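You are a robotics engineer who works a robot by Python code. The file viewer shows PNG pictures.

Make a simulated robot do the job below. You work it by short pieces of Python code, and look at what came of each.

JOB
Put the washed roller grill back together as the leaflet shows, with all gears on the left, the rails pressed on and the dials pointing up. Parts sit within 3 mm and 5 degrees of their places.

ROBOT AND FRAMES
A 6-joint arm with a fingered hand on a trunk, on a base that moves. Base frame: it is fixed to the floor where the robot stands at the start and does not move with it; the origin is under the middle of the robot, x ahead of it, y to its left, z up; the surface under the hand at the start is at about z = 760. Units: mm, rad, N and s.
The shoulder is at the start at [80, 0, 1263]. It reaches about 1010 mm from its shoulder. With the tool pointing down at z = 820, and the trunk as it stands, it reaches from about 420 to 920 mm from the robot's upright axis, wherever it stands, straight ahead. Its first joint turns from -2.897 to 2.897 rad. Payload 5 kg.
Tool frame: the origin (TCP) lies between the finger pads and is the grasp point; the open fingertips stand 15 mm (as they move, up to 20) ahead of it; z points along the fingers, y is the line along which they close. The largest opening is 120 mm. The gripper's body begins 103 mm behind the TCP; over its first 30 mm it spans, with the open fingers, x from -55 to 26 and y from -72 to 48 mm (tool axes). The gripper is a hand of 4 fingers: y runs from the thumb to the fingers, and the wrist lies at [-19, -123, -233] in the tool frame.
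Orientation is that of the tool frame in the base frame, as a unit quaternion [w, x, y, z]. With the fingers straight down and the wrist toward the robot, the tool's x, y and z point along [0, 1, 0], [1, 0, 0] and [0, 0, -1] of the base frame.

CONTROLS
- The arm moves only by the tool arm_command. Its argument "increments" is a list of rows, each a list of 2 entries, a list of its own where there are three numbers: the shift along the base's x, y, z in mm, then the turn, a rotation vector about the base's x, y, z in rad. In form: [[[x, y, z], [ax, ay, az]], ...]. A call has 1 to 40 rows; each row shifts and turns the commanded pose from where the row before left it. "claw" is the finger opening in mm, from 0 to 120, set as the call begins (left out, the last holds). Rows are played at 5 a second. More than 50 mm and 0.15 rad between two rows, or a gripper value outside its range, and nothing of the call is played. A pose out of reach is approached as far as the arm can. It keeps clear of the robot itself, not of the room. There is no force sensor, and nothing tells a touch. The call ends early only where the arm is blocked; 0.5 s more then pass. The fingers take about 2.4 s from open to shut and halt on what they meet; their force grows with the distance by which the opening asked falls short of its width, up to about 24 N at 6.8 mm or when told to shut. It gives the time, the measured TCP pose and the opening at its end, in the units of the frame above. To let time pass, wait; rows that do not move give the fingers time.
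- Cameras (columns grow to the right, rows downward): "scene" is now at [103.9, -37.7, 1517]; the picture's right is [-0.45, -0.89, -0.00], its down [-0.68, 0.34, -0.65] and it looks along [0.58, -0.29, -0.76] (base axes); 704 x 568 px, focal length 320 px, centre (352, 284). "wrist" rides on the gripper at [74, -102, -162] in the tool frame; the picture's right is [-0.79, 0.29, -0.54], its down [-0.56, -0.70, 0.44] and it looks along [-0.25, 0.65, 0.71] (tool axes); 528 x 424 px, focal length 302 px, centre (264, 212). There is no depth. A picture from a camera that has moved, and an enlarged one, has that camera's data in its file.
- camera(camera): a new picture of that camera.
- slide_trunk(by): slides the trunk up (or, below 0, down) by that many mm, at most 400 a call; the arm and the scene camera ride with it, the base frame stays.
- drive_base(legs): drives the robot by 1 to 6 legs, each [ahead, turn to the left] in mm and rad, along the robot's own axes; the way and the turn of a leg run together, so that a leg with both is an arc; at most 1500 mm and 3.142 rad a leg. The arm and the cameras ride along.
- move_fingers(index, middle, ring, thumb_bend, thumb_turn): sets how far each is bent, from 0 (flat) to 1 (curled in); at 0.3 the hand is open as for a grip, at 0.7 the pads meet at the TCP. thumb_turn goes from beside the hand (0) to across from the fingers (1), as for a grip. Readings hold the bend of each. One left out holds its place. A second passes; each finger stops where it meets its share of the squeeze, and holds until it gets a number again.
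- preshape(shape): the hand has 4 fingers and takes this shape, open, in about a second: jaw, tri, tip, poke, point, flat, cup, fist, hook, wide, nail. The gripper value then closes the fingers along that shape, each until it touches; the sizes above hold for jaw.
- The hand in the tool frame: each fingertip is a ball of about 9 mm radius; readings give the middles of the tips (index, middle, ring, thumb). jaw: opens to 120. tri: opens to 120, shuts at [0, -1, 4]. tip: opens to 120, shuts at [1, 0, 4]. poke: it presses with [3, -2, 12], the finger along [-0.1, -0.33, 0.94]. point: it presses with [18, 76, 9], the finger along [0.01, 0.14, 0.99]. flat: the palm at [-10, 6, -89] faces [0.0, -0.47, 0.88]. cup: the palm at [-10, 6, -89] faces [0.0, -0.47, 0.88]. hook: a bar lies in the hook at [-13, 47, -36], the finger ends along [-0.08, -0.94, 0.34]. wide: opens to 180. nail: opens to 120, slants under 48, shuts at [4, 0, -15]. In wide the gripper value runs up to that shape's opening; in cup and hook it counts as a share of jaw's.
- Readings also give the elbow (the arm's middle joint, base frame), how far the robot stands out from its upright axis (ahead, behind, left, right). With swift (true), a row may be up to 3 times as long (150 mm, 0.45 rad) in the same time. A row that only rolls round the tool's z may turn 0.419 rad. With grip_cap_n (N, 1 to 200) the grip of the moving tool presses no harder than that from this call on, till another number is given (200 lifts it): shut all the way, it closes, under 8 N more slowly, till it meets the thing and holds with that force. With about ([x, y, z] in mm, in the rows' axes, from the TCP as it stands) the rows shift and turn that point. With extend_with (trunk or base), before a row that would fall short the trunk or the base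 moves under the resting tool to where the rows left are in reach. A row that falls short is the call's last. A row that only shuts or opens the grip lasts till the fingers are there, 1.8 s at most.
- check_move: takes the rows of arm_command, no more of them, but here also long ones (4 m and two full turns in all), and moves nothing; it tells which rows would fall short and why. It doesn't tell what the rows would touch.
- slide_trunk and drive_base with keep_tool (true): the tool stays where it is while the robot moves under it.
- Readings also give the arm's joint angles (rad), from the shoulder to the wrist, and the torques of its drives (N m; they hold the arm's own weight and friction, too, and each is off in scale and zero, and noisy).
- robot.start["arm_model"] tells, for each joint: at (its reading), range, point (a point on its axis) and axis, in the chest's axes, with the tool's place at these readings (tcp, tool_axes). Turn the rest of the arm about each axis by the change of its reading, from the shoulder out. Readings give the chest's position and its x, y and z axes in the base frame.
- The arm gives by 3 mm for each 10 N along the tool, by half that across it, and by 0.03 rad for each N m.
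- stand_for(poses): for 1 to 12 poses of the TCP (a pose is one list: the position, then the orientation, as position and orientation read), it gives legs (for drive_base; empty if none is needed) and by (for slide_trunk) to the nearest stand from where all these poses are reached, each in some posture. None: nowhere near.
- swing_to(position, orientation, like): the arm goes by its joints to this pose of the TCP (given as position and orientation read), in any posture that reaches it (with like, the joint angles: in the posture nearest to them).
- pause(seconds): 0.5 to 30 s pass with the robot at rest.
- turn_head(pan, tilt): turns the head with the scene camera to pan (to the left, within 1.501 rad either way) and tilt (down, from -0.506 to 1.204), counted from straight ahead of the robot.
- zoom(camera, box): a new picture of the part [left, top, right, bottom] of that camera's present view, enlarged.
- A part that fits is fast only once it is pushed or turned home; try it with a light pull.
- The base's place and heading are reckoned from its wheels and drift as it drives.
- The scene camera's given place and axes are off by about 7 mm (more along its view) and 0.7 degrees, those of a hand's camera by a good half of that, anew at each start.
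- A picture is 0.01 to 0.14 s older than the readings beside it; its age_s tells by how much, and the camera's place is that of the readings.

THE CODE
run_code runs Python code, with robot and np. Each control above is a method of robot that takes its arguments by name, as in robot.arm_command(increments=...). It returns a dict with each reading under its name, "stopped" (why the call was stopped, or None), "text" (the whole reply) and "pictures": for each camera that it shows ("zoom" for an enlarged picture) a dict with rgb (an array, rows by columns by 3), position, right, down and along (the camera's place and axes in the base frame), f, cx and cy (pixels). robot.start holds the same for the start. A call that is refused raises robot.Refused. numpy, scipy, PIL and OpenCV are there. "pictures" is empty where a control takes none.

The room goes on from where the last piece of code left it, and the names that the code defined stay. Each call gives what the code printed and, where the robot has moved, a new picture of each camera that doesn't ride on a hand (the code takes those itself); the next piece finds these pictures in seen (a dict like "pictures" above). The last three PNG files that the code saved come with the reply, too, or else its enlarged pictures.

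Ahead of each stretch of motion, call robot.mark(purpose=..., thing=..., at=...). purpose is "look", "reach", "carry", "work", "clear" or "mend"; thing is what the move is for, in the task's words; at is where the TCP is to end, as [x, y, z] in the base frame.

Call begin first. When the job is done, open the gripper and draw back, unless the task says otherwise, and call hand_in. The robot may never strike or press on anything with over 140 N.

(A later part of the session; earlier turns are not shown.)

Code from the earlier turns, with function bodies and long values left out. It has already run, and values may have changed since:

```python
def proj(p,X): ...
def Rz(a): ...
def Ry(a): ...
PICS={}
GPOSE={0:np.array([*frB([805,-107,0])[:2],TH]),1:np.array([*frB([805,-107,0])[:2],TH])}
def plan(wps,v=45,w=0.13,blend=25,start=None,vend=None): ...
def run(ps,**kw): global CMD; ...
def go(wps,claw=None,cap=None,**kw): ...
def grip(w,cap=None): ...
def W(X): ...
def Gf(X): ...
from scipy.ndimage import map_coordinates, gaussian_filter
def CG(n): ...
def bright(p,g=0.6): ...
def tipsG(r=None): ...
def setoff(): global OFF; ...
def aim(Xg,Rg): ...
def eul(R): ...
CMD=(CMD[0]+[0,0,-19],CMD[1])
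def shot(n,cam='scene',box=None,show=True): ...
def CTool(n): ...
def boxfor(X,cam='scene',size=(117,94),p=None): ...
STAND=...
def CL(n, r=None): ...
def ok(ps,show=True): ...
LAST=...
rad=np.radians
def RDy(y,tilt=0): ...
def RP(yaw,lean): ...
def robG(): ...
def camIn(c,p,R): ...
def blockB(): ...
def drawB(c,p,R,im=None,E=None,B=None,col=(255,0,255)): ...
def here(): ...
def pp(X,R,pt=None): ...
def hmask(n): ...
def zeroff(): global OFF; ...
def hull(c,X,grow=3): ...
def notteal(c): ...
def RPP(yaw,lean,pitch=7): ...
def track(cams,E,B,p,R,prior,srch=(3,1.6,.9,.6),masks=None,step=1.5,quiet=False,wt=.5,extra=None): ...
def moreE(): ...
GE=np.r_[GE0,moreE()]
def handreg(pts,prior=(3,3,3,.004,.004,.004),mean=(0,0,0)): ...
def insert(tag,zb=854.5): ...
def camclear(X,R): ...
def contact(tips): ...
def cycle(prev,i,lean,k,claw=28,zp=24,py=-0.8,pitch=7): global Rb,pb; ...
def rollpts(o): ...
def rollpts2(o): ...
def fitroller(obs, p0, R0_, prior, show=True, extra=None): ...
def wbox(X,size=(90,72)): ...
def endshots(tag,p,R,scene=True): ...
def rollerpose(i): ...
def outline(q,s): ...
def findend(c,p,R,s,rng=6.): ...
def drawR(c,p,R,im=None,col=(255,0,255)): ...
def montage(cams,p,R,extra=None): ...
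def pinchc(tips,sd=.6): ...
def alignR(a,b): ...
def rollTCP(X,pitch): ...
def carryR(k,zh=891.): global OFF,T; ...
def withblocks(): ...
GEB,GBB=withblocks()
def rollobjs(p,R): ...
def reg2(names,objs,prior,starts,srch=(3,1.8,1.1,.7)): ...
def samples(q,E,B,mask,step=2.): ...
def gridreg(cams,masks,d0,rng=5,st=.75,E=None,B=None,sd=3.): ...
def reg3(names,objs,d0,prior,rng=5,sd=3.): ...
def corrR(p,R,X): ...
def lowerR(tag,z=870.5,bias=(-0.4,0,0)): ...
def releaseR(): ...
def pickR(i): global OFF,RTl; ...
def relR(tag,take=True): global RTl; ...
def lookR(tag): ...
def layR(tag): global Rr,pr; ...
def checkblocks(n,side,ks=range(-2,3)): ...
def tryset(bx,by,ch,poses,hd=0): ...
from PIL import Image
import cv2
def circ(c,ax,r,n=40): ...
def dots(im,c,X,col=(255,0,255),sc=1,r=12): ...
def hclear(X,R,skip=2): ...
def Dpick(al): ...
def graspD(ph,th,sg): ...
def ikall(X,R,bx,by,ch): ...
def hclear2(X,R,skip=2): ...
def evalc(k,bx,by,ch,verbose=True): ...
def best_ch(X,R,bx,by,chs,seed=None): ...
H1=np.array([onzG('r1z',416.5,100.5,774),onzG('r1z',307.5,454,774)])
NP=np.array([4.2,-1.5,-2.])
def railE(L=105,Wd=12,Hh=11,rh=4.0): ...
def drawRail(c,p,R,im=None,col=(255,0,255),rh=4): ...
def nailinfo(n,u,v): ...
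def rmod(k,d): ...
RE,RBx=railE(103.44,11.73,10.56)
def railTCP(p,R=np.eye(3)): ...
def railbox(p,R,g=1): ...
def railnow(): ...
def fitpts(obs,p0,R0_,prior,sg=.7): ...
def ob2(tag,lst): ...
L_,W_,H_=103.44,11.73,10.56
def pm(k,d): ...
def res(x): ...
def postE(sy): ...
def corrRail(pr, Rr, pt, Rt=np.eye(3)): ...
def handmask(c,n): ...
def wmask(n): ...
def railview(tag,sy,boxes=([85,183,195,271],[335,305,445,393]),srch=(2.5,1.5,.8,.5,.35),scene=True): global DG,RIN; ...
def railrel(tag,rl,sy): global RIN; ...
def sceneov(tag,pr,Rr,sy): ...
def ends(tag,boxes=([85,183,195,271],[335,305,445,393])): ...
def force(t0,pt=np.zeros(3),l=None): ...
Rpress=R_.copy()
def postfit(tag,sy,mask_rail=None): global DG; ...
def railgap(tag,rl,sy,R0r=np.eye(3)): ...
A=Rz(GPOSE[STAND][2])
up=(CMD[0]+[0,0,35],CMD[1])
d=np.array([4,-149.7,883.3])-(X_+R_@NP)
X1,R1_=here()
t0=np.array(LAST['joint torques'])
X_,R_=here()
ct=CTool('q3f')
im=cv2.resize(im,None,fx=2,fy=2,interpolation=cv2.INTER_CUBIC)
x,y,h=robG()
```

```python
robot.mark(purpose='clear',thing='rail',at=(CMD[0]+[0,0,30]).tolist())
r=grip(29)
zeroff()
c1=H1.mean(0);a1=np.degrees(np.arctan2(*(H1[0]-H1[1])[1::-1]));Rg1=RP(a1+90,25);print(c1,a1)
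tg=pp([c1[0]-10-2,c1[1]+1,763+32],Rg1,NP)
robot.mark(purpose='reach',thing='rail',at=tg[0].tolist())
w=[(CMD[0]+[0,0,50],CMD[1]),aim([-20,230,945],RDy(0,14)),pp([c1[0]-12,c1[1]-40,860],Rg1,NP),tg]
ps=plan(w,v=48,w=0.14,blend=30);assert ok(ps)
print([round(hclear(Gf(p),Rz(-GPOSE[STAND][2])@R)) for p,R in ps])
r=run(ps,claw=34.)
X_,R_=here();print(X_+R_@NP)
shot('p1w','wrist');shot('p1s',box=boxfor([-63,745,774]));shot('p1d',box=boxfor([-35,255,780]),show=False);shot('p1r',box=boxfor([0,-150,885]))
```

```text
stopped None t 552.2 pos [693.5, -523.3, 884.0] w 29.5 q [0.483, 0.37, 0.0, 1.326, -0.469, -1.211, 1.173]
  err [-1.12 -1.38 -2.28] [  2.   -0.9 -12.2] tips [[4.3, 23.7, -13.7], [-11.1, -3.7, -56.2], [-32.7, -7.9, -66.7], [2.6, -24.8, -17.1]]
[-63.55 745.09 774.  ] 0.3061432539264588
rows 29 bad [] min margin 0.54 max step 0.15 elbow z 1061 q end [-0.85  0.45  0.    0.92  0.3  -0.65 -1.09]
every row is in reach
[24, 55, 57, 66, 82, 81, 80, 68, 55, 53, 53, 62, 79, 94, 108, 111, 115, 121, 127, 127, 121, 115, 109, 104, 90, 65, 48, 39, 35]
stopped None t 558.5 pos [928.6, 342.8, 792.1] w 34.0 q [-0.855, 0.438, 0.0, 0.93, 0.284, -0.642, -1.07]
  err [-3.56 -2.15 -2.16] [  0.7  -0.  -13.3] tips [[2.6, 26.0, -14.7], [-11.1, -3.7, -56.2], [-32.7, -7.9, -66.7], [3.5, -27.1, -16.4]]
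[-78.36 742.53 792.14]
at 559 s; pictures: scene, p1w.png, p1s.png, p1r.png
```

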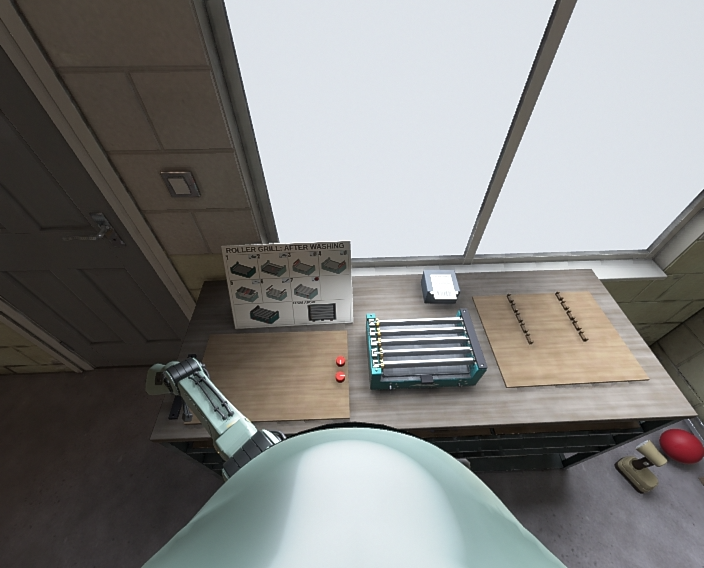

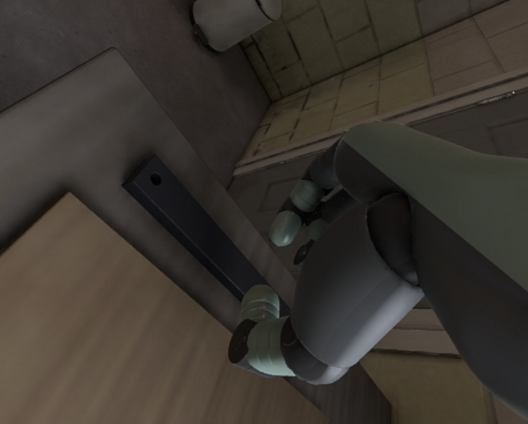

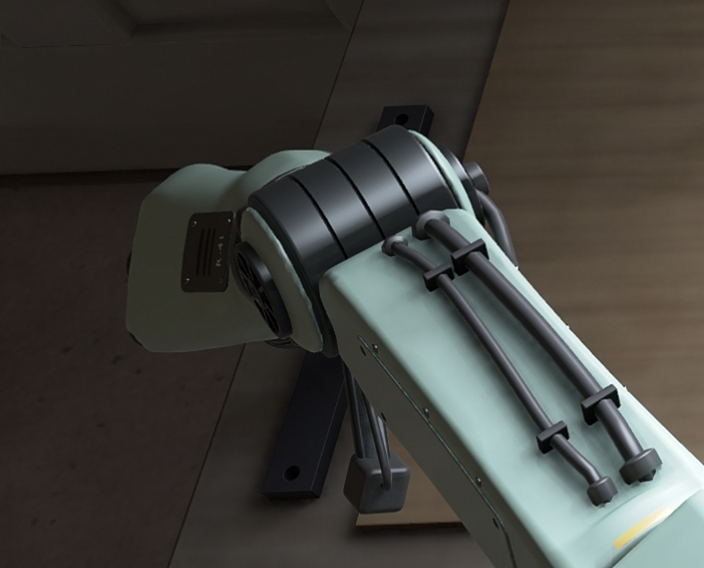

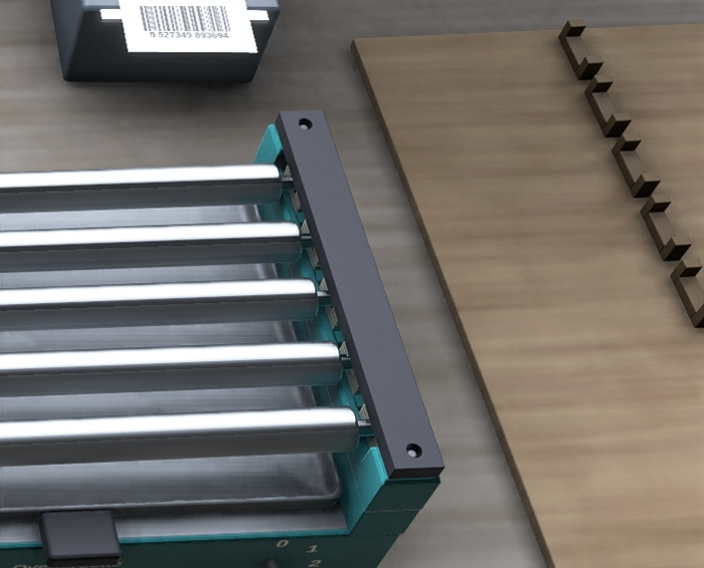

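```python
p=shot('p1z','wrist',box=[100,140,300,300],show=False);c=CL('p1z');c['_c']={}
p0=np.array([c1[0]-2,c1[1]+1,763.5]);R1r=Rz(rad(a1))
im0=drawRail(c,p0,R1r,np.array(bright(p)) if not isinstance(bright(p),dict) else None,rh=3.75)
m=hmask('p1z')
pR,RR_=track([c],RE,[(RBx[0][0]+.1,RBx[0][1]-.1)],p0,R1r,np.array([4,4,1.0,.002,.002,.02]),srch=(5,3,1.5,.8),masks=[m],step=1.5)
im1=drawRail(c,pR,RR_,(255*(p['rgb']/255.)**.6).astype(np.uint8),rh=3.75)
Image.fromarray(cv2.resize(np.hstack([im0,im1]),(1584,636),interpolation=cv2.INTER_CUBIC)).save('ov.png')
```

```text
track [-66.4 748.4 761.3] [ 0.1 -0.   0.1] n [255] med [0.09] sd [0.1 0.3 0.4 0.1 0.1 0.1]
at 559 s; pictures: ov.png
```

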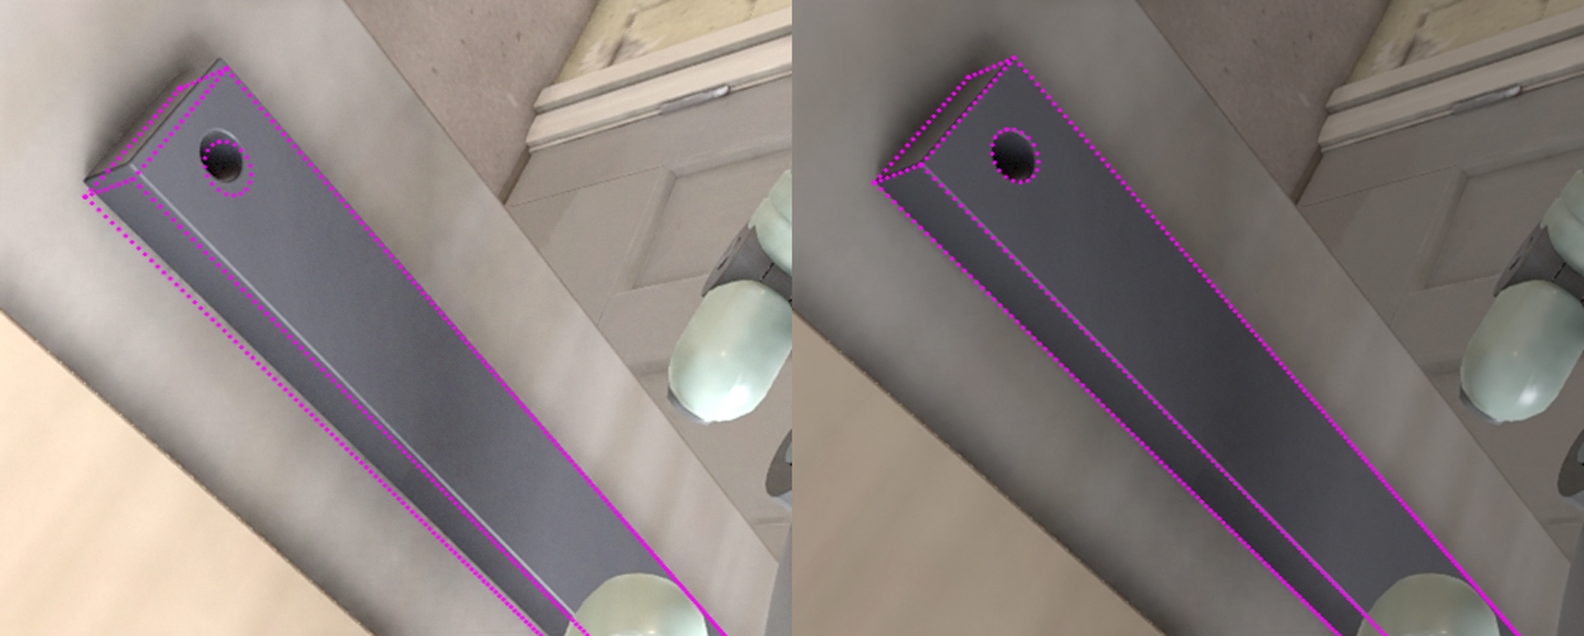

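```python
setoff();Rg1=RP(90.2,25)
tgt=np.array([-66.4-4.5,747.8,764.3])
r=go([pp(tgt+[0,0,14],Rg1,NP),pp(tgt,Rg1,NP)],claw=31,v=8,w=0.02,blend=4)
X_,R_=here();print('NP at',X_+R_@NP,np.round(tipsG(),1),force(np.array(PICS['p1z']['last']['joint torques']),NP))
p=shot('p2z','wrist',box=[170,160,370,320],show=False);Image.fromarray(cv2.resize((255*(p['rgb']/255.)**.6).astype(np.uint8),None,fx=1.5,fy=1.5)).save('ov.png')
```

```text
rows 6 bad [] min margin 0.66 max step 0.07 elbow z 1121 q end [-0.85  0.53  0.    0.69  0.39 -0.52 -1.21]
stopped None t 560.2 pos [938.8, 345.1, 765.5] w 30.4 q [-0.846, 0.524, 0.0, 0.702, 0.387, -0.515, -1.201]
  err [-2.18 -2.32 -0.92] [-0.5  0.7 -6.7] tips [[4.1, 24.5, -15.1], [-11.2, -4.7, -55.9], [-33.3, -7.6, -64.6], [3.1, -25.6, -15.9]]
NP at [-69.53 748.08 765.54] [[-75.2 774.  777.4]
 [-78.3 744.9 820.9]
 [-61.9 742.2 838.1]
 [-74.2 724.  778.6]] [-1.4 -3.2  3.4]
at 560 s; pictures: scene, ov.png
```

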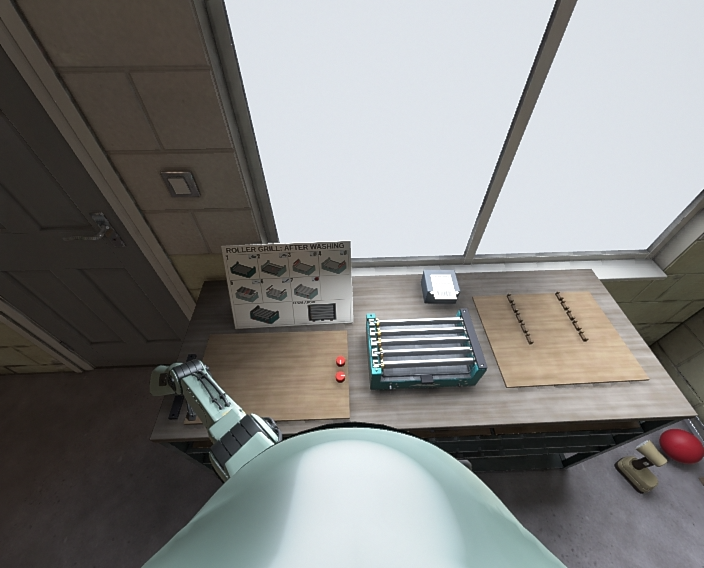

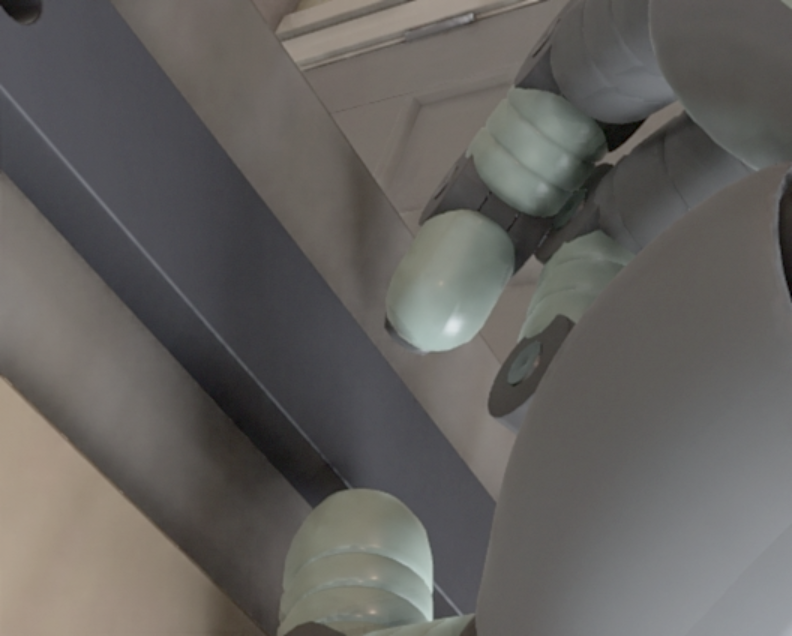

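```python
r=go([(CMD[0]+[0,0,-1.6],CMD[1])],v=2,w=.02);print(np.round(tipsG(),1)[[0,3]])
r=grip(0,14)
robot.mark(purpose='carry',thing='rail',at=W([0,150.3,885]).tolist())
if 14<LAST['width']<24: r=go([(CMD[0]+[0,0,32],CMD[1])],v=9,w=0.02)
p=shot('p3z','wrist',box=[110,130,310,290],show=False);c=CL('p3z');c['_c']={}
X_,R_=here();p0=X_+R_@NP+[4,0,-2.5]
pR,RR_=track([c],RE,[(RBx[0][0]+.1,RBx[0][1]-.1)],p0,np.eye(3),np.array([4,1,1.5,.02,.04,.02]),srch=(5,3,1.5,.8),masks=[hmask('p3z')],step=1.5)
im1=drawRail(c,pR,RR_,(255*(p['rgb']/255.)**.6).astype(np.uint8),rh=3.75)
RIN=(R_.T@(pR-X_),R_.T@RR_);print(RIN[0])
shot('p3s',box=boxfor([-63,745,800]),show=False);im2=drawRail(CG('p3s'),pR+[2.5,-2.5,1],RR_,(255*(PICS['p3s']['rgb']/255.)**.6).astype(np.uint8),rh=3.75)
Image.fromarray(np.hstack([cv2.resize(im1,(707,568),interpolation=cv2.INTER_CUBIC),im2])).save('ov.png')
```

```text
rows 3 bad [] min margin 0.65 max step 0.01 elbow z 1138 q end [-0.85  0.53  0.    0.68  0.4  -0.51 -1.22]
stopped None t 561.1 pos [939.0, 344.3, 763.6] w 30.4 q [-0.845, 0.522, 0.0, 0.7, 0.391, -0.513, -1.204]
  err [-1.98 -3.12 -1.22] [ 1.1  0.9 -4. ] tips [[4.1, 24.5, -15.1], [-11.2, -4.7, -55.9], [-33.3, -7.6, -64.6], [3.1, -25.6, -15.9]]
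[[-74.8 773.3 775.6]
 [-73.6 723.2 776.7]]
stopped None t 563.4 pos [939.7, 343.2, 762.8] w 16.5 q [-0.845, 0.527, 0.0, 0.689, 0.396, -0.508, -1.21]
  err [-1.28 -4.22 -2.02] [ 1.2 -1.5 -6.2] tips [[4.8, 16.3, -13.9], [-11.3, -3.6, -69.0], [-32.5, -6.1, -77.7], [3.4, -20.6, -16.3]]
rows 6 bad [] min margin 0.67 max step 0.05 elbow z 1126 q end [-0.85  0.48  0.    0.88  0.32 -0.64 -1.12]
stopped None t 565.6 pos [940.4, 346.9, 795.8] w 16.3 q [-0.848, 0.476, 0.0, 0.878, 0.318, -0.637, -1.115]
  err [-0.58 -0.52 -1.02] [ 1.2 -1.5 -6.2] tips [[4.2, 17.5, -13.7], [-10.8, -1.8, -68.6], [-33.4, -4.8, -77.9], [3.4, -20.6, -16.3]]
  track [-64.8 749.2 792.4] [-2.  -2.8  1. ] n [229] med [0.03] sd [0.2 0.4 0.5 0.3 0.3 0.3]
[ 2.17 -2.65  2.76]
at 566 s; pictures: scene, ov.png
```

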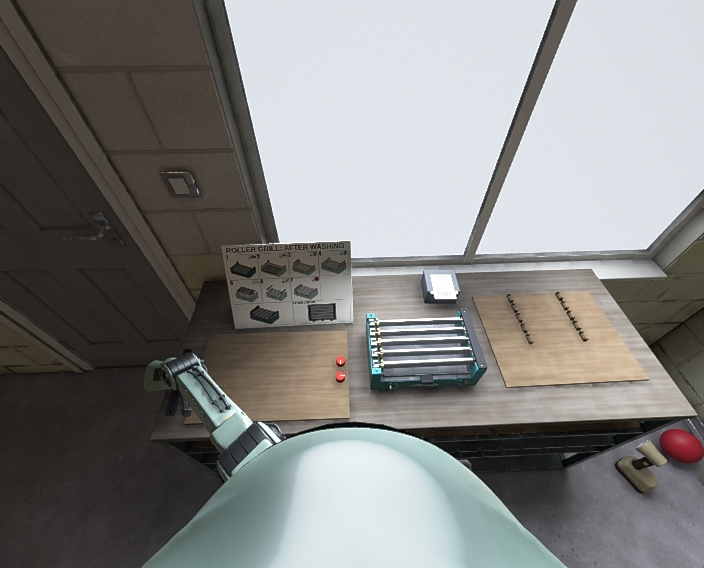

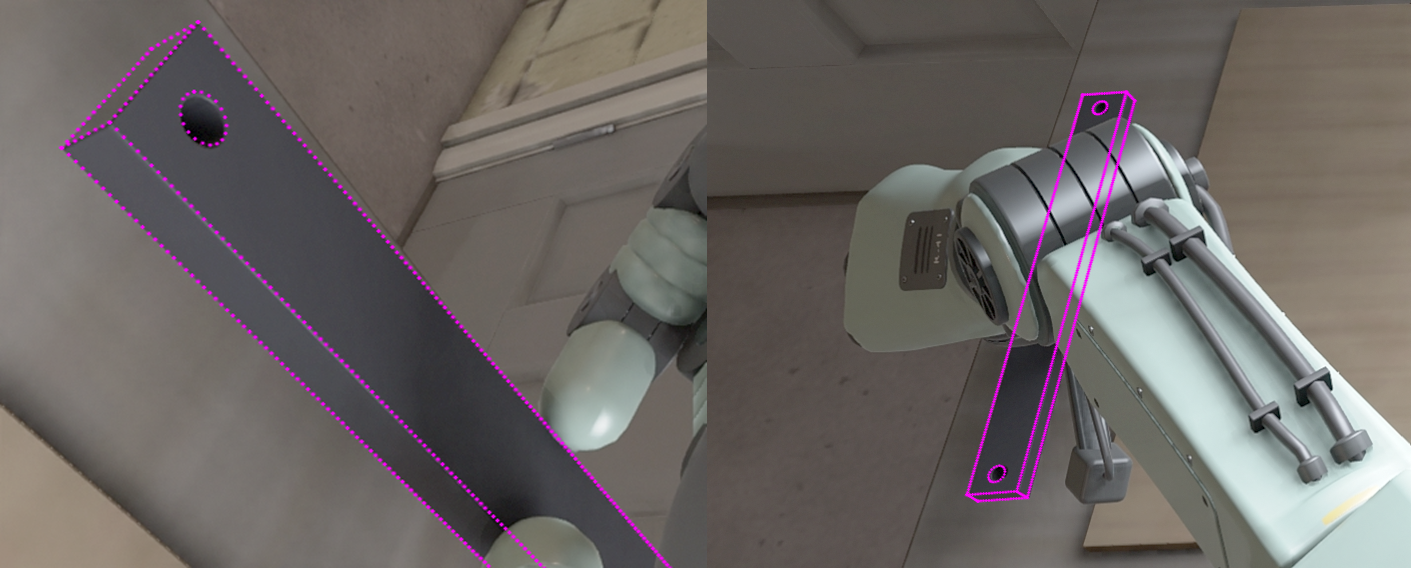

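```python
zeroff()
w=[railTCP([-58,690,850],Rz(rad(1))@Ry(rad(-2))),railTCP([-25,300,915]),railTCP([-2,153.5,912]),railTCP([-2,153.5,900])]
ps=plan(w,v=42,w=0.1,blend=22);assert ok(ps)
for p,R in ps:
    Rg_=Rz(-GPOSE[STAND][2])@R;print(np.round(Gf(p)+Rg_@RIN[0]),end=' ')
r=run(ps)
print(railnow()[0],eul(railnow()[1]))
shot('p4w','wrist');shot('p4s',box=boxfor([0,150,885]))
```

```text
rows 19 bad [] min margin 0.29 max step 0.17 elbow z 1069 q end [ 0.39  0.3   0.    1.47  0.78 -1.7  -1.99]
every row is in reach
[-63. 738. 804.] [-61. 714. 827.] [-57. 681. 850.] [-54. 641. 857.] [-51. 601. 864.] [-47. 561. 871.] [-44. 521. 877.] [-40. 480. 884.] [-37. 440. 891.] [-34. 400. 898.] [-30. 360. 904.] [-27. 319. 911.] [-22. 279. 914.] [-16. 239. 913.] [-10. 203. 912.] [ -6. 177. 912.] [ -3. 160. 910.] [ -2. 154. 903.] [ -2. 153. 899.] stopped None t 569.9 pos [793.0, -237.3, 903.4] w 16.1 q [0.4, 0.297, 0.0, 1.47, 0.785, -1.7, -1.993]
  err [-3.06 -2.3   0.63] [ 3.7 -5.4 -8.9] tips [[5.1, 15.6, -15.5], [-10.7, -2.3, -70.2], [-33.4, -4.8, -77.9], [3.4, -20.6, -16.3]]
[ -4.28 149.94 899.91] [ 0.31 -0.22 -0.51]
at 570 s; pictures: scene, p4w.png, p4s.png
```

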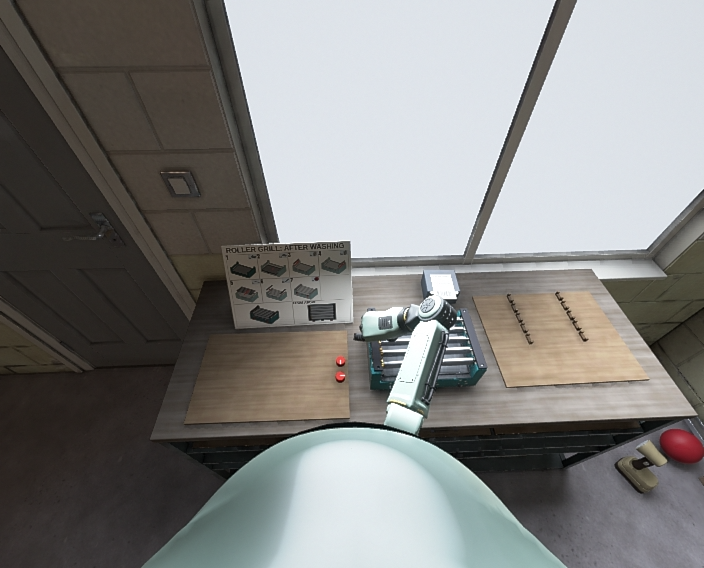

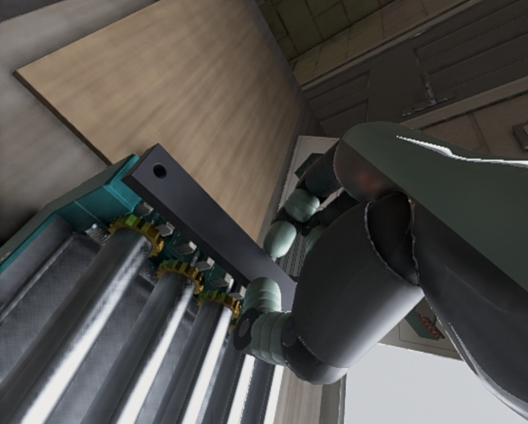

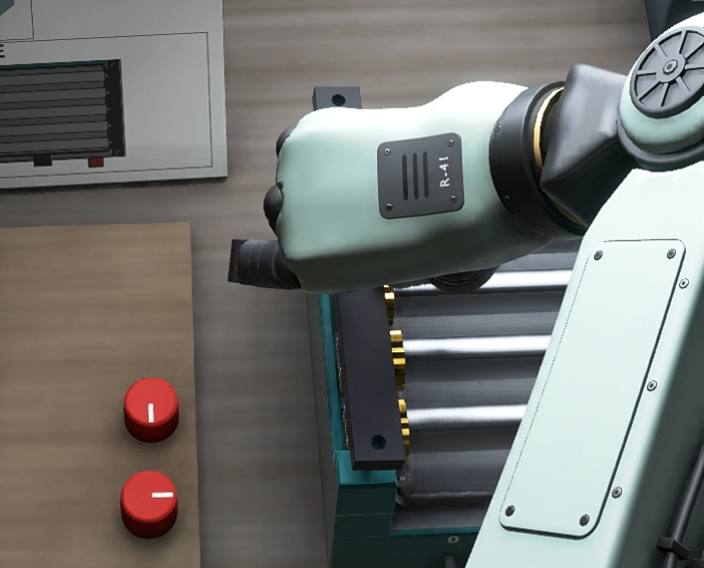

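```python
def gam(im,g=.65): return (255*(im/255.)**g).astype(np.uint8)
EL,BL=postE(1);ER,BR=postE(-1)
def railL(tag,d0=None,srch=(3,1.5,.8,.5)):
    global RIN,DGL,cS,cW
    shot(tag+'w','wrist',box=[90,125,200,213],show=False);shot(tag+'m','wrist',box=[150,185,282,291],show=False);shot(tag+'s',box=boxfor([0,150,885]),show=False);shot(tag+'t',box=boxfor([-40,-120,860]),show=False)
    wn=[tag+'w',tag+'m'];cams=[CL(n) for n in wn];p,R=railnow();B1=[(RBx[0][0]+.1,RBx[0][1]-.1)]
    for c in cams:c['rgb']=gam(c['rgb'])
    hm=[hmask(n) for n in wn]
    pR,RR_=track(cams,RE,B1,p,R,np.array([1,1,1,.01,.02,.01]),srch=(1.5,.8,.5,.35),masks=hm,step=1.5)
    X_,R_=here();RIN=(R_.T@(pR-X_),R_.T@RR_)
    c0=np.array([0,150.33,879.3]);d0=DGL[0] if d0 is None else np.array(d0,float)
    ms=[m|hull(c,railbox(pR,RR_,.5)) for m,c in zip(hm,cams)]
    blk=GEB[len(GE):];blk=blk[blk[:,0,1]>0];E=np.r_[EL,blk];B=BL+[b for b in GBB if b[0][1]>0 and b[1][2]-b[0][2]<60]
    for k in range(-2,3):
        X=np.r_[circ([k*35.9,128,869.5],np.array([0,1.,0]),15.5),circ([k*35.9,137,869.5],np.array([0,1.,0]),15.5)];ms=[m|hull(c,X) for m,c in zip(ms,cams)]
    pG,RGg=track(cams,E-c0,[(lo-c0,hi-c0) for lo,hi in B],c0+d0,DGL[1],np.array([2,2,1.2,.004,.004,.004]),srch=srch,masks=ms,step=1.2);DGL=(pG-c0,RGg)
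    cW=[camIn(c,pG-RGg@c0,RGg) for c in cams];pw=RGg.T@(pR-pG)+c0;Rw=RGg.T@RR_
    print('wrist only',[np.round(pw+Rw@[s*94.77,0,0]-c0-[s*94.77,0,0],2) for s in(1,-1)],np.round(eul(Rw),2),np.round(DGL[0],1))
    sn=[tag+'s',tag+'t'];cs=[CG(n) for n in sn];cc=np.array([0,0,860.]);E2=np.r_[EL,ER];B2=BL+BR+[(np.array([-103.4,-162,879.3]),np.array([103.4,-138.6,889.9]))]
    ms=[cv2.erode(notteal(c).astype(np.uint8),np.ones((1,1),np.uint8)).astype(bool)|hull(c,railbox(pw,Rw,1.5)) for c in cs]
    pS,RS_=track(cs,E2-cc,[(lo-cc,hi-cc) for lo,hi in B2],cc+[-1,.3,1],np.eye(3),np.array([1.5,1.5,1.,.002,.002,.002]),srch=(2,1.2,.8,.6),masks=ms,step=1.2)
    cS=camIn(cs[0],pS-RS_@cc,RS_)
    ims=[drawRail(cW[0],pw,Rw,drawB(cW[0],np.zeros(3),np.eye(3),None,E,B+[(pw+[-103.4,-11.7,0],pw+[103.4,11.7,10.6])],(255,200,0)),rh=3.75),drawRail(cW[1],pw,Rw,drawB(cW[1],np.zeros(3),np.eye(3),None,E,B+[(pw+[-103.4,-11.7,0],pw+[103.4,11.7,10.6])],(255,200,0)),rh=3.75)]
    Image.fromarray(cv2.resize(np.hstack(ims),(1584,636),interpolation=cv2.INTER_CUBIC)).save('ov.png')
    hs=[]
    for s in(1,-1):
        u,v=proj(cS,pw+Rw@[s*94.77,0,10.56]);g=cS['rgb'].astype(float).sum(2);u0,v0=int(u),int(v);win=gaussian_filter(g,1.5)[v0-9:v0+10,u0-9:u0+10];j=np.unravel_index(win.argmin(),win.shape);hs.append((u0-9+j[1],v0-9+j[0]))
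    ims=[]
    for s in(1,-1):
        i2=cv2.resize(gam(cS['rgb']),None,fx=6,fy=6,interpolation=cv2.INTER_CUBIC);u,v=proj(cS,c0+[s*94.77,0,12])*6
        dots(i2,cS,circ([s*94.77,0,10.56],np.array([0,0,1.]),3.75,20)@Rw.T+pw,sc=6,r=20);dots(i2,cS,railbox(pw,Rw,0),sc=6,r=30);dots(i2,cS,EL.reshape(-1,3),(255,200,0),sc=6,r=24)
        u=int(u)//6*6;v=int(v)//6*6;ims.append(i2[v-300:v+300,u-300:u+300]);CROP[tag,s]=(u-300,v-300)
    Image.fromarray(np.hstack(ims)).save('ov2.png')
    return pw,Rw
CROP={};DGL=(np.array([-2,1.5,1.]),np.eye(3))
pw,Rw=railL('p5')
```

```text
track [ -4.5 150.1 899.7] [ 0.2 -0.1 -0.9] n [39, 21] med [0.19, 0.17] sd [0.3 0.7 0.7 0.6 0.5 0.4]
  track [ -3.9 151.  881.8] [-0.1 -0.1 -0.3] n [113, 81] med [0.11, 0.25] sd [0.1 0.2 0.2 0.2 0.1 0.1]
wrist only [array([-0.65, -1.94, 17.96]), array([-0.64,  0.2 , 17.91])] [ 0.33 -0.02 -0.65] [-3.9  0.6  2.5]
  track [ -0.9   0.2 864.3] [-0.1  0.  -0.1] n [96, 154] med [0.21, 0.3] sd [0.2 0.1 0.5 0.1 0.1 0. ]
at 570 s; pictures: ov.png, ov2.png
```

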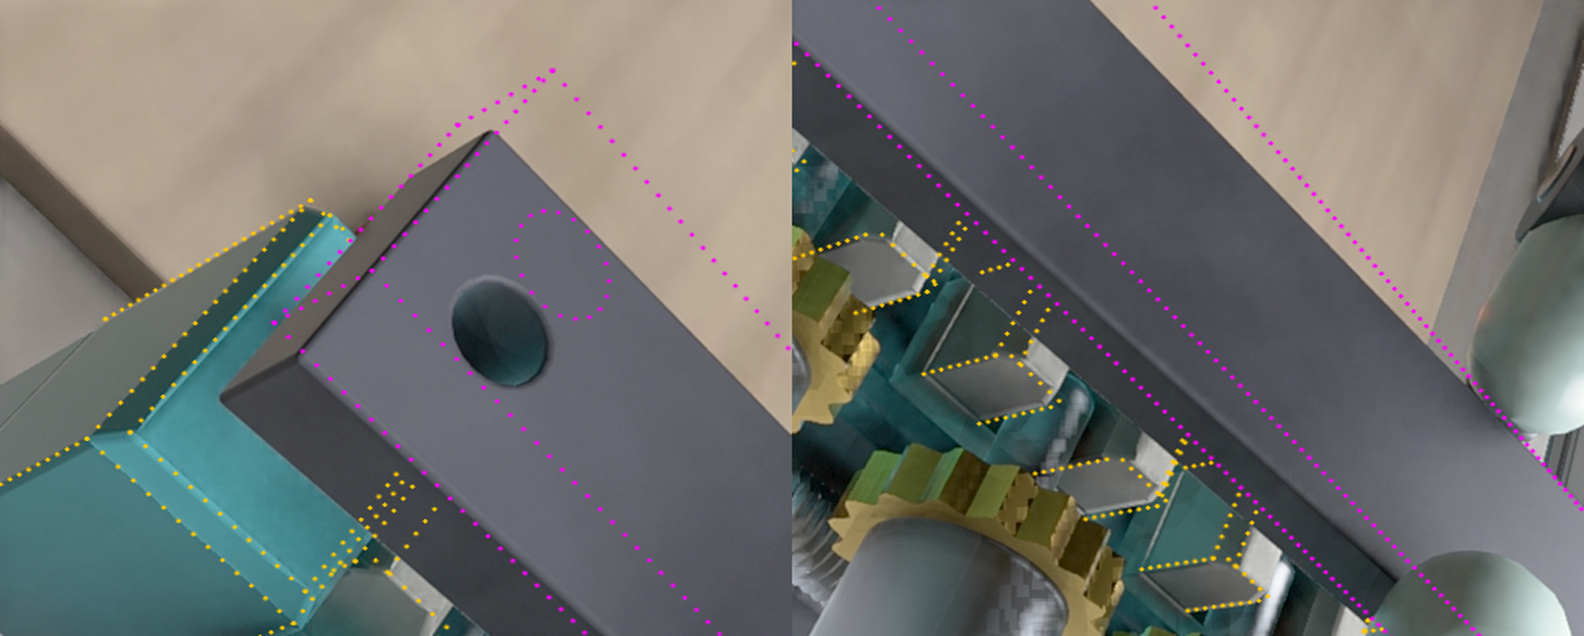

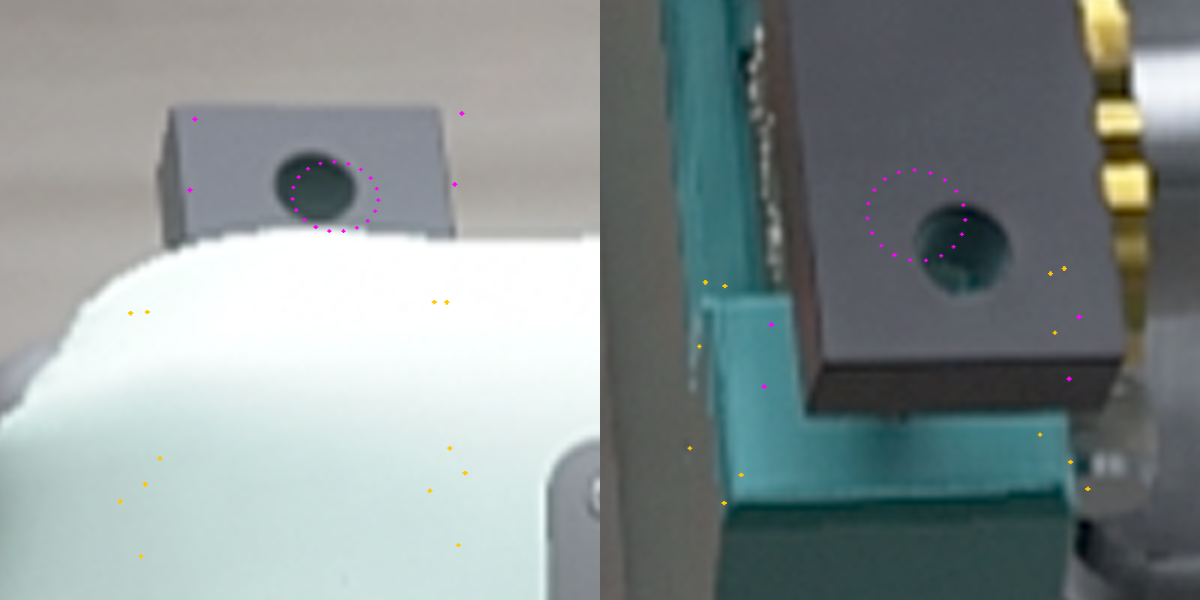

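```python
# reference: the clear view cL with its pins
cc=np.array([0,0,860.]);E2=np.r_[EL,ER];B2=BL+BR
cs=[CG('cL'),CG('cR')];pS,RS_=track(cs,E2-cc,[(lo-cc,hi-cc) for lo,hi in B2],cc+[-1,.3,2],np.eye(3),np.array([2,2,2.,.003,.003,.003]),srch=(2,1.2,.8,.6),step=1.2)
CREF=camIn(cs[0],pS-RS_@cc,RS_)
def sceneAligned(n):
    c=dict(CREF);p=CG(n);c['rgb']=p['rgb'];c['cx'],c['cy'],c['f']=p['cx'],p['cy'],p['f'];c['_c']={}
    assert abs(p['f']-CREF['f'])<1
    u,v=proj(CREF,np.array([-103,150.3,862])).astype(int);u2,v2=proj(c,np.array([-103,150.3,862])).astype(int)
    def gr(im): 
        g=gaussian_filter(np.log(im.astype(np.float32)+20).sum(2),1.0);return np.hypot(*np.gradient(g)).astype(np.float32)
    T_=gr(CREF['rgb'])[v-26:v+34,u-42:u+34];S_=gr(c['rgb'])[v2-26-12:v2+34+12,u2-42-12:u2+34+12];m=cv2.matchTemplate(S_,T_,cv2.TM_CCOEFF_NORMED);j=np.unravel_index(m.argmax(),m.shape)
    sub=lambda a,b,c_:0.5*(a-c_)/(a-2*b+c_)
    dv=j[0]-12+sub(m[j[0]-1,j[1]],m[j],m[j[0]+1,j[1]]);du=j[1]-12+sub(m[j[0],j[1]-1],m[j],m[j[0],j[1]+1])
    f0=proj(CREF,np.array([-103,150.3,862]))-[u,v];f1=proj(c,np.array([-103,150.3,862]))-[u2,v2];du,dv=np.array([du,dv])+f0-f1
    c['cx']+=du;c['cy']+=dv;print('   scene shift',round(du,2),round(dv,2),round(float(m.max()),2));return c
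cS=sceneAligned('p5s')
c0=np.array([0,150.33,879.3])
def so(tag,s,u,v): return (np.array(CROP[tag,s])+[u%600+.5,v+.5])/6
obs=[(cW[0],X,np.array([(u+.5)/1.5,(v+.5)/1.5])) for X,u,v in[((-L_,W_,H_),491,129),((-L_,-W_,H_),299,351),((-L_,-W_,0),219,399),((-94.77,0,H_),501,331)]]
obsS=[(cS,X,so('p5',s,u,v)) for X,s,u,v in[((94.77,0,H_),1,316,187),((L_,W_,H_),1,172,106),((L_,-W_,H_),1,440,108),((-94.77,0,H_),-1,964,249),((-L_,W_,H_),-1,822,360),((-L_,-W_,H_),-1,1124,355),((-L_,W_,0),-1,806,414),((-L_,-W_,0),-1,1101,409)]]
p_,R_r=fitpts(obs+obsS,pw,Rw,np.array([9,9,9,.05,.1,.1]))
print([np.round(p_+R_r@[s*94.77,0,0]-c0-[s*94.77,0,0],2) for s in(1,-1)],np.round(eul(R_r),2))
ims=[drawRail(c,p_,R_r,rh=3.75) for c in cW];Image.fromarray(cv2.resize(np.hstack(ims),(1584,636),interpolation=cv2.INTER_CUBIC)).save('ov.png')
ims=[]
for c,s in((CREF,1),(CREF,-1),(cS,-1)):
    i2=cv2.resize(gam(c['rgb']),None,fx=6,fy=6,interpolation=cv2.INTER_CUBIC);u,v=(proj(c,c0+[s*94.77,0,4])*6).astype(int)
    dots(i2,c,EL.reshape(-1,3),(255,200,0),sc=6,r=24);dots(i2,c,circ([s*94.77,150.33,879.3],np.array([0,0,1.]),3,20),(0,255,0),sc=6,r=20);dots(i2,c,[[s*94.77,150.33,887.1]],(255,0,0),sc=6,r=30);ims.append(i2[v-250:v+250,u-250:u+250])
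Image.fromarray(np.hstack(ims)).save('ov2.png')
```

```text
track [ -1.8   0.8 863.7] [ 0.2 -0.2  0.1] n [331, 340] med [0.37, 0.23] sd [0.1 0.1 0.2 0.  0.  0. ]
   scene shift 0.64 0.74 0.85
   res [[1.1, 0.3], [1.1, 0.2], [-1.9, -0.7], [-0.7, 0.2], [-0.2, -0.1], [0.0, -0.2], [-0.4, -1.0], [-0.6, -0.0], [-0.3, -0.0], [0.0, -0.6], [-0.4, 0.4], [0.6, -0.1]]
   sd [0.05 0.14 0.21 0.33 0.11 0.07]
[array([ 0.42, -0.22, 20.55]), array([ 0.56, -3.09, 13.67])] [ 3.64 -2.08  0.87]
at 570 s; pictures: ov.png, ov2.png
```

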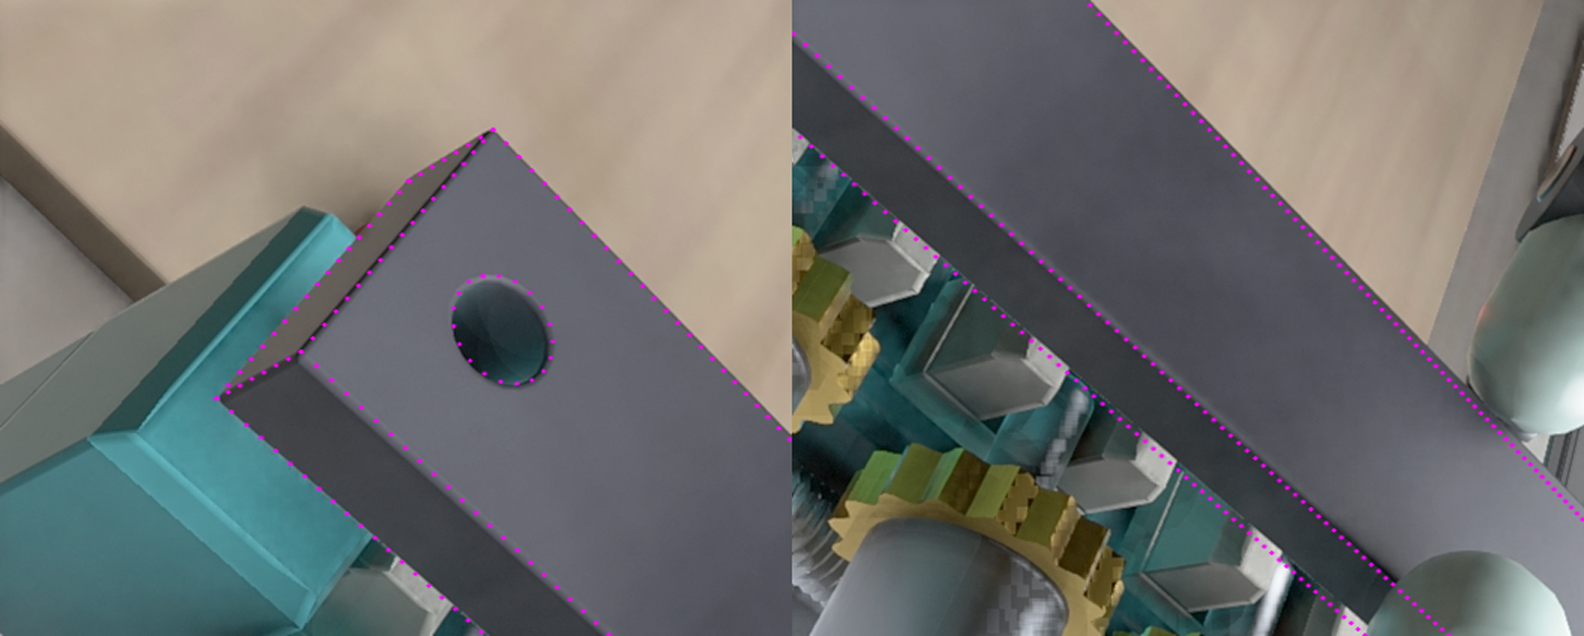

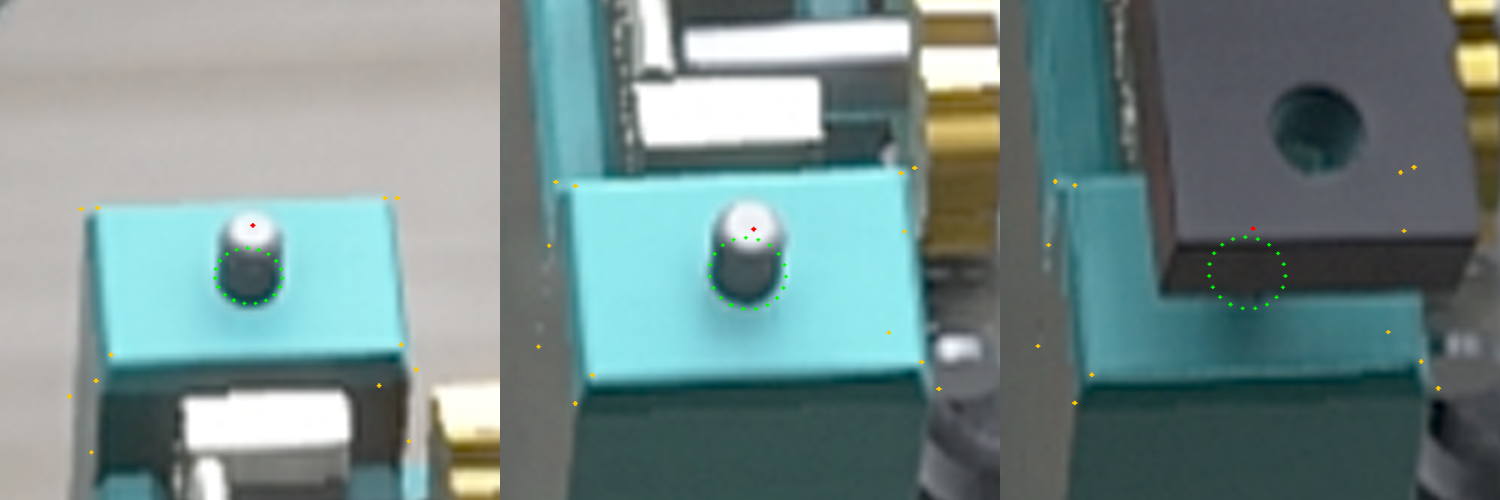

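```python
X_,R_=here();pRead=DGL[1]@(p_-c0)+c0+DGL[0];RIN=(R_.T@(pRead-X_),R_.T@DGL[1]@R_r)
pr=p_-c0;Rr=R_r
r=go([corrRail(pr,Rr,[0,0,15.5]),corrRail(pr,Rr,[0,0,12.2])],v=2,w=0.018,blend=.5)
def railL2(tag):
    global RIN,DGL,cS,cW
    shot(tag+'w','wrist',box=[90,125,200,213],show=False);shot(tag+'m','wrist',box=[150,185,282,291],show=False);shot(tag+'s',box=boxfor([0,150,885]),show=False)
    wn=[tag+'w',tag+'m'];cams=[CL(n) for n in wn];p,R=railnow();B1=[(RBx[0][0]+.1,RBx[0][1]-.1)]
    for c in cams:c['rgb']=gam(c['rgb'])
    hm=[hmask(n) for n in wn]
    pR,RR_=track(cams,RE,B1,p,R,np.array([.7,.7,.7,.02,.02,.02]),srch=(2.5,1.5,.8,.5,.35),masks=hm,step=1.5)
    ms=[m|hull(c,railbox(pR,RR_,.5)) for m,c in zip(hm,cams)]
    blk=GEB[len(GE):];blk=blk[blk[:,0,1]>0];E=np.r_[EL,blk];B=BL+[b for b in GBB if b[0][1]>0 and b[1][2]-b[0][2]<60]
    for k in range(-2,3):
        X=np.r_[circ([k*35.9,128,869.5],np.array([0,1.,0]),15.5),circ([k*35.9,137,869.5],np.array([0,1.,0]),15.5)];ms=[m|hull(c,X) for m,c in zip(ms,cams)]
    pG,RGg=track(cams,E-c0,[(lo-c0,hi-c0) for lo,hi in B],c0+DGL[0],DGL[1],np.array([2,2,1.2,.004,.004,.004]),srch=(2,1.2,.8,.5),masks=ms,step=1.2);DGL=(pG-c0,RGg)
    cW=[camIn(c,pG-RGg@c0,RGg) for c in cams];pw=RGg.T@(pR-pG)+c0;Rw=RGg.T@RR_
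    print('wrist only',[np.round(pw+Rw@[s*94.77,0,0]-c0-[s*94.77,0,0],2) for s in(1,-1)],np.round(eul(Rw),2),np.round(DGL[0],1))
    cS=sceneAligned(tag+'s');mS=np.ones(cS['rgb'].shape[:2],bool)
    for a,b in((-105,-70),(93,105)): mS&=~hull(cS,np.array([[x,y,z] for x in(a,b) for y in(-13,13) for z in((0,11) if a<0 else (10,11))])@Rw.T+pw,4)
    pj,Rj=track(cW+[cS],RE,B1,pw,Rw,np.array([2,2,2,.02,.02,.02]),srch=(1.5,1.,.7,.5),masks=hm+[mS],step=1.)
    print('joint',[np.round(pj+Rj@[s*94.77,0,0]-c0-[s*94.77,0,0],2) for s in(1,-1)],np.round(eul(Rj),2))
    X_,R_=here();RIN=(R_.T@(RGg@(pj-c0)+pG-X_),R_.T@RGg@Rj)
    ims=[drawRail(c,pj,Rj,drawB(c,np.zeros(3),np.eye(3),None,E,B+[(pj+[-103.4,-11.7,0],pj+[103.4,11.7,10.6])],(255,200,0)),rh=3.75) for c in cW]
    Image.fromarray(cv2.resize(np.hstack(ims),(1584,636),interpolation=cv2.INTER_CUBIC)).save('ov.png');ims=[]
    for s in(1,-1):
        i2=cv2.resize(gam(cS['rgb']),None,fx=6,fy=6,interpolation=cv2.INTER_CUBIC);u,v=proj(cS,c0+[s*94.77,0,12])*6
        dots(i2,cS,circ([s*94.77,0,10.56],np.array([0,0,1.]),3.75,20)@Rj.T+pj,sc=6,r=20);dots(i2,cS,railbox(pj,Rj,0),sc=6,r=30);dots(i2,cS,EL.reshape(-1,3),(255,200,0),sc=6,r=24)
        u=int(u)//6*6;v=int(v)//6*6;ims.append(i2[v-300:v+300,u-300:u+300]);CROP[tag,s]=(u-300,v-300)
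    Image.fromarray(np.hstack(ims)).save('ov2.png');return pj-c0,Rj
pr,Rr=railL2('p6')
```

```text
rows 8 bad [] min margin 0.31 max step 0.02 elbow z 1092 q end [ 0.35  0.3   0.    1.49  0.7  -1.69 -1.95]
stopped None t 571.8 pos [794.5, -235.8, 896.3] w 16.1 q [0.363, 0.295, 0.0, 1.484, 0.709, -1.688, -1.953]
  err [-1.96 -2.71 -1.34] [ 4.9 -3.5 -9.4] tips [[5.1, 15.6, -15.5], [-10.7, -2.3, -70.2], [-33.4, -4.8, -77.9], [3.4, -20.6, -16.3]]
  track [ -2.8 152.  892.5] [ 1.8 -0.5  0.2] n [91, 155] med [0.06, 0.08] sd [0.1 0.3 0.4 0.4 0.3 0.2]
  track [ -3.6 150.8 881.7] [-0.1 -0.2 -0.3] n [104, 58] med [0.09, 0.18] sd [0.1 0.2 0.4 0.2 0.2 0.1]
wrist only [array([ 0.87,  1.99, 11.4 ]), array([ 0.88,  0.28, 10.21])] [ 1.98 -0.36  0.52] [-3.6  0.5  2.4]
   scene shift 0.73 0.97 0.83
  track [  0.8 151.4 890.2] [ 2.2 -0.2  0.6] n [134, 232, 194] med [0.08, 0.08, 0.19] sd [0.1 0.1 0.1 0.2 0.1 0.1]
joint [array([ 0.83,  2.03, 11.15]), array([ 0.84,  0.05, 10.65])] [ 2.24 -0.15  0.6 ]
at 572 s; pictures: scene, ov.png, ov2.png
```

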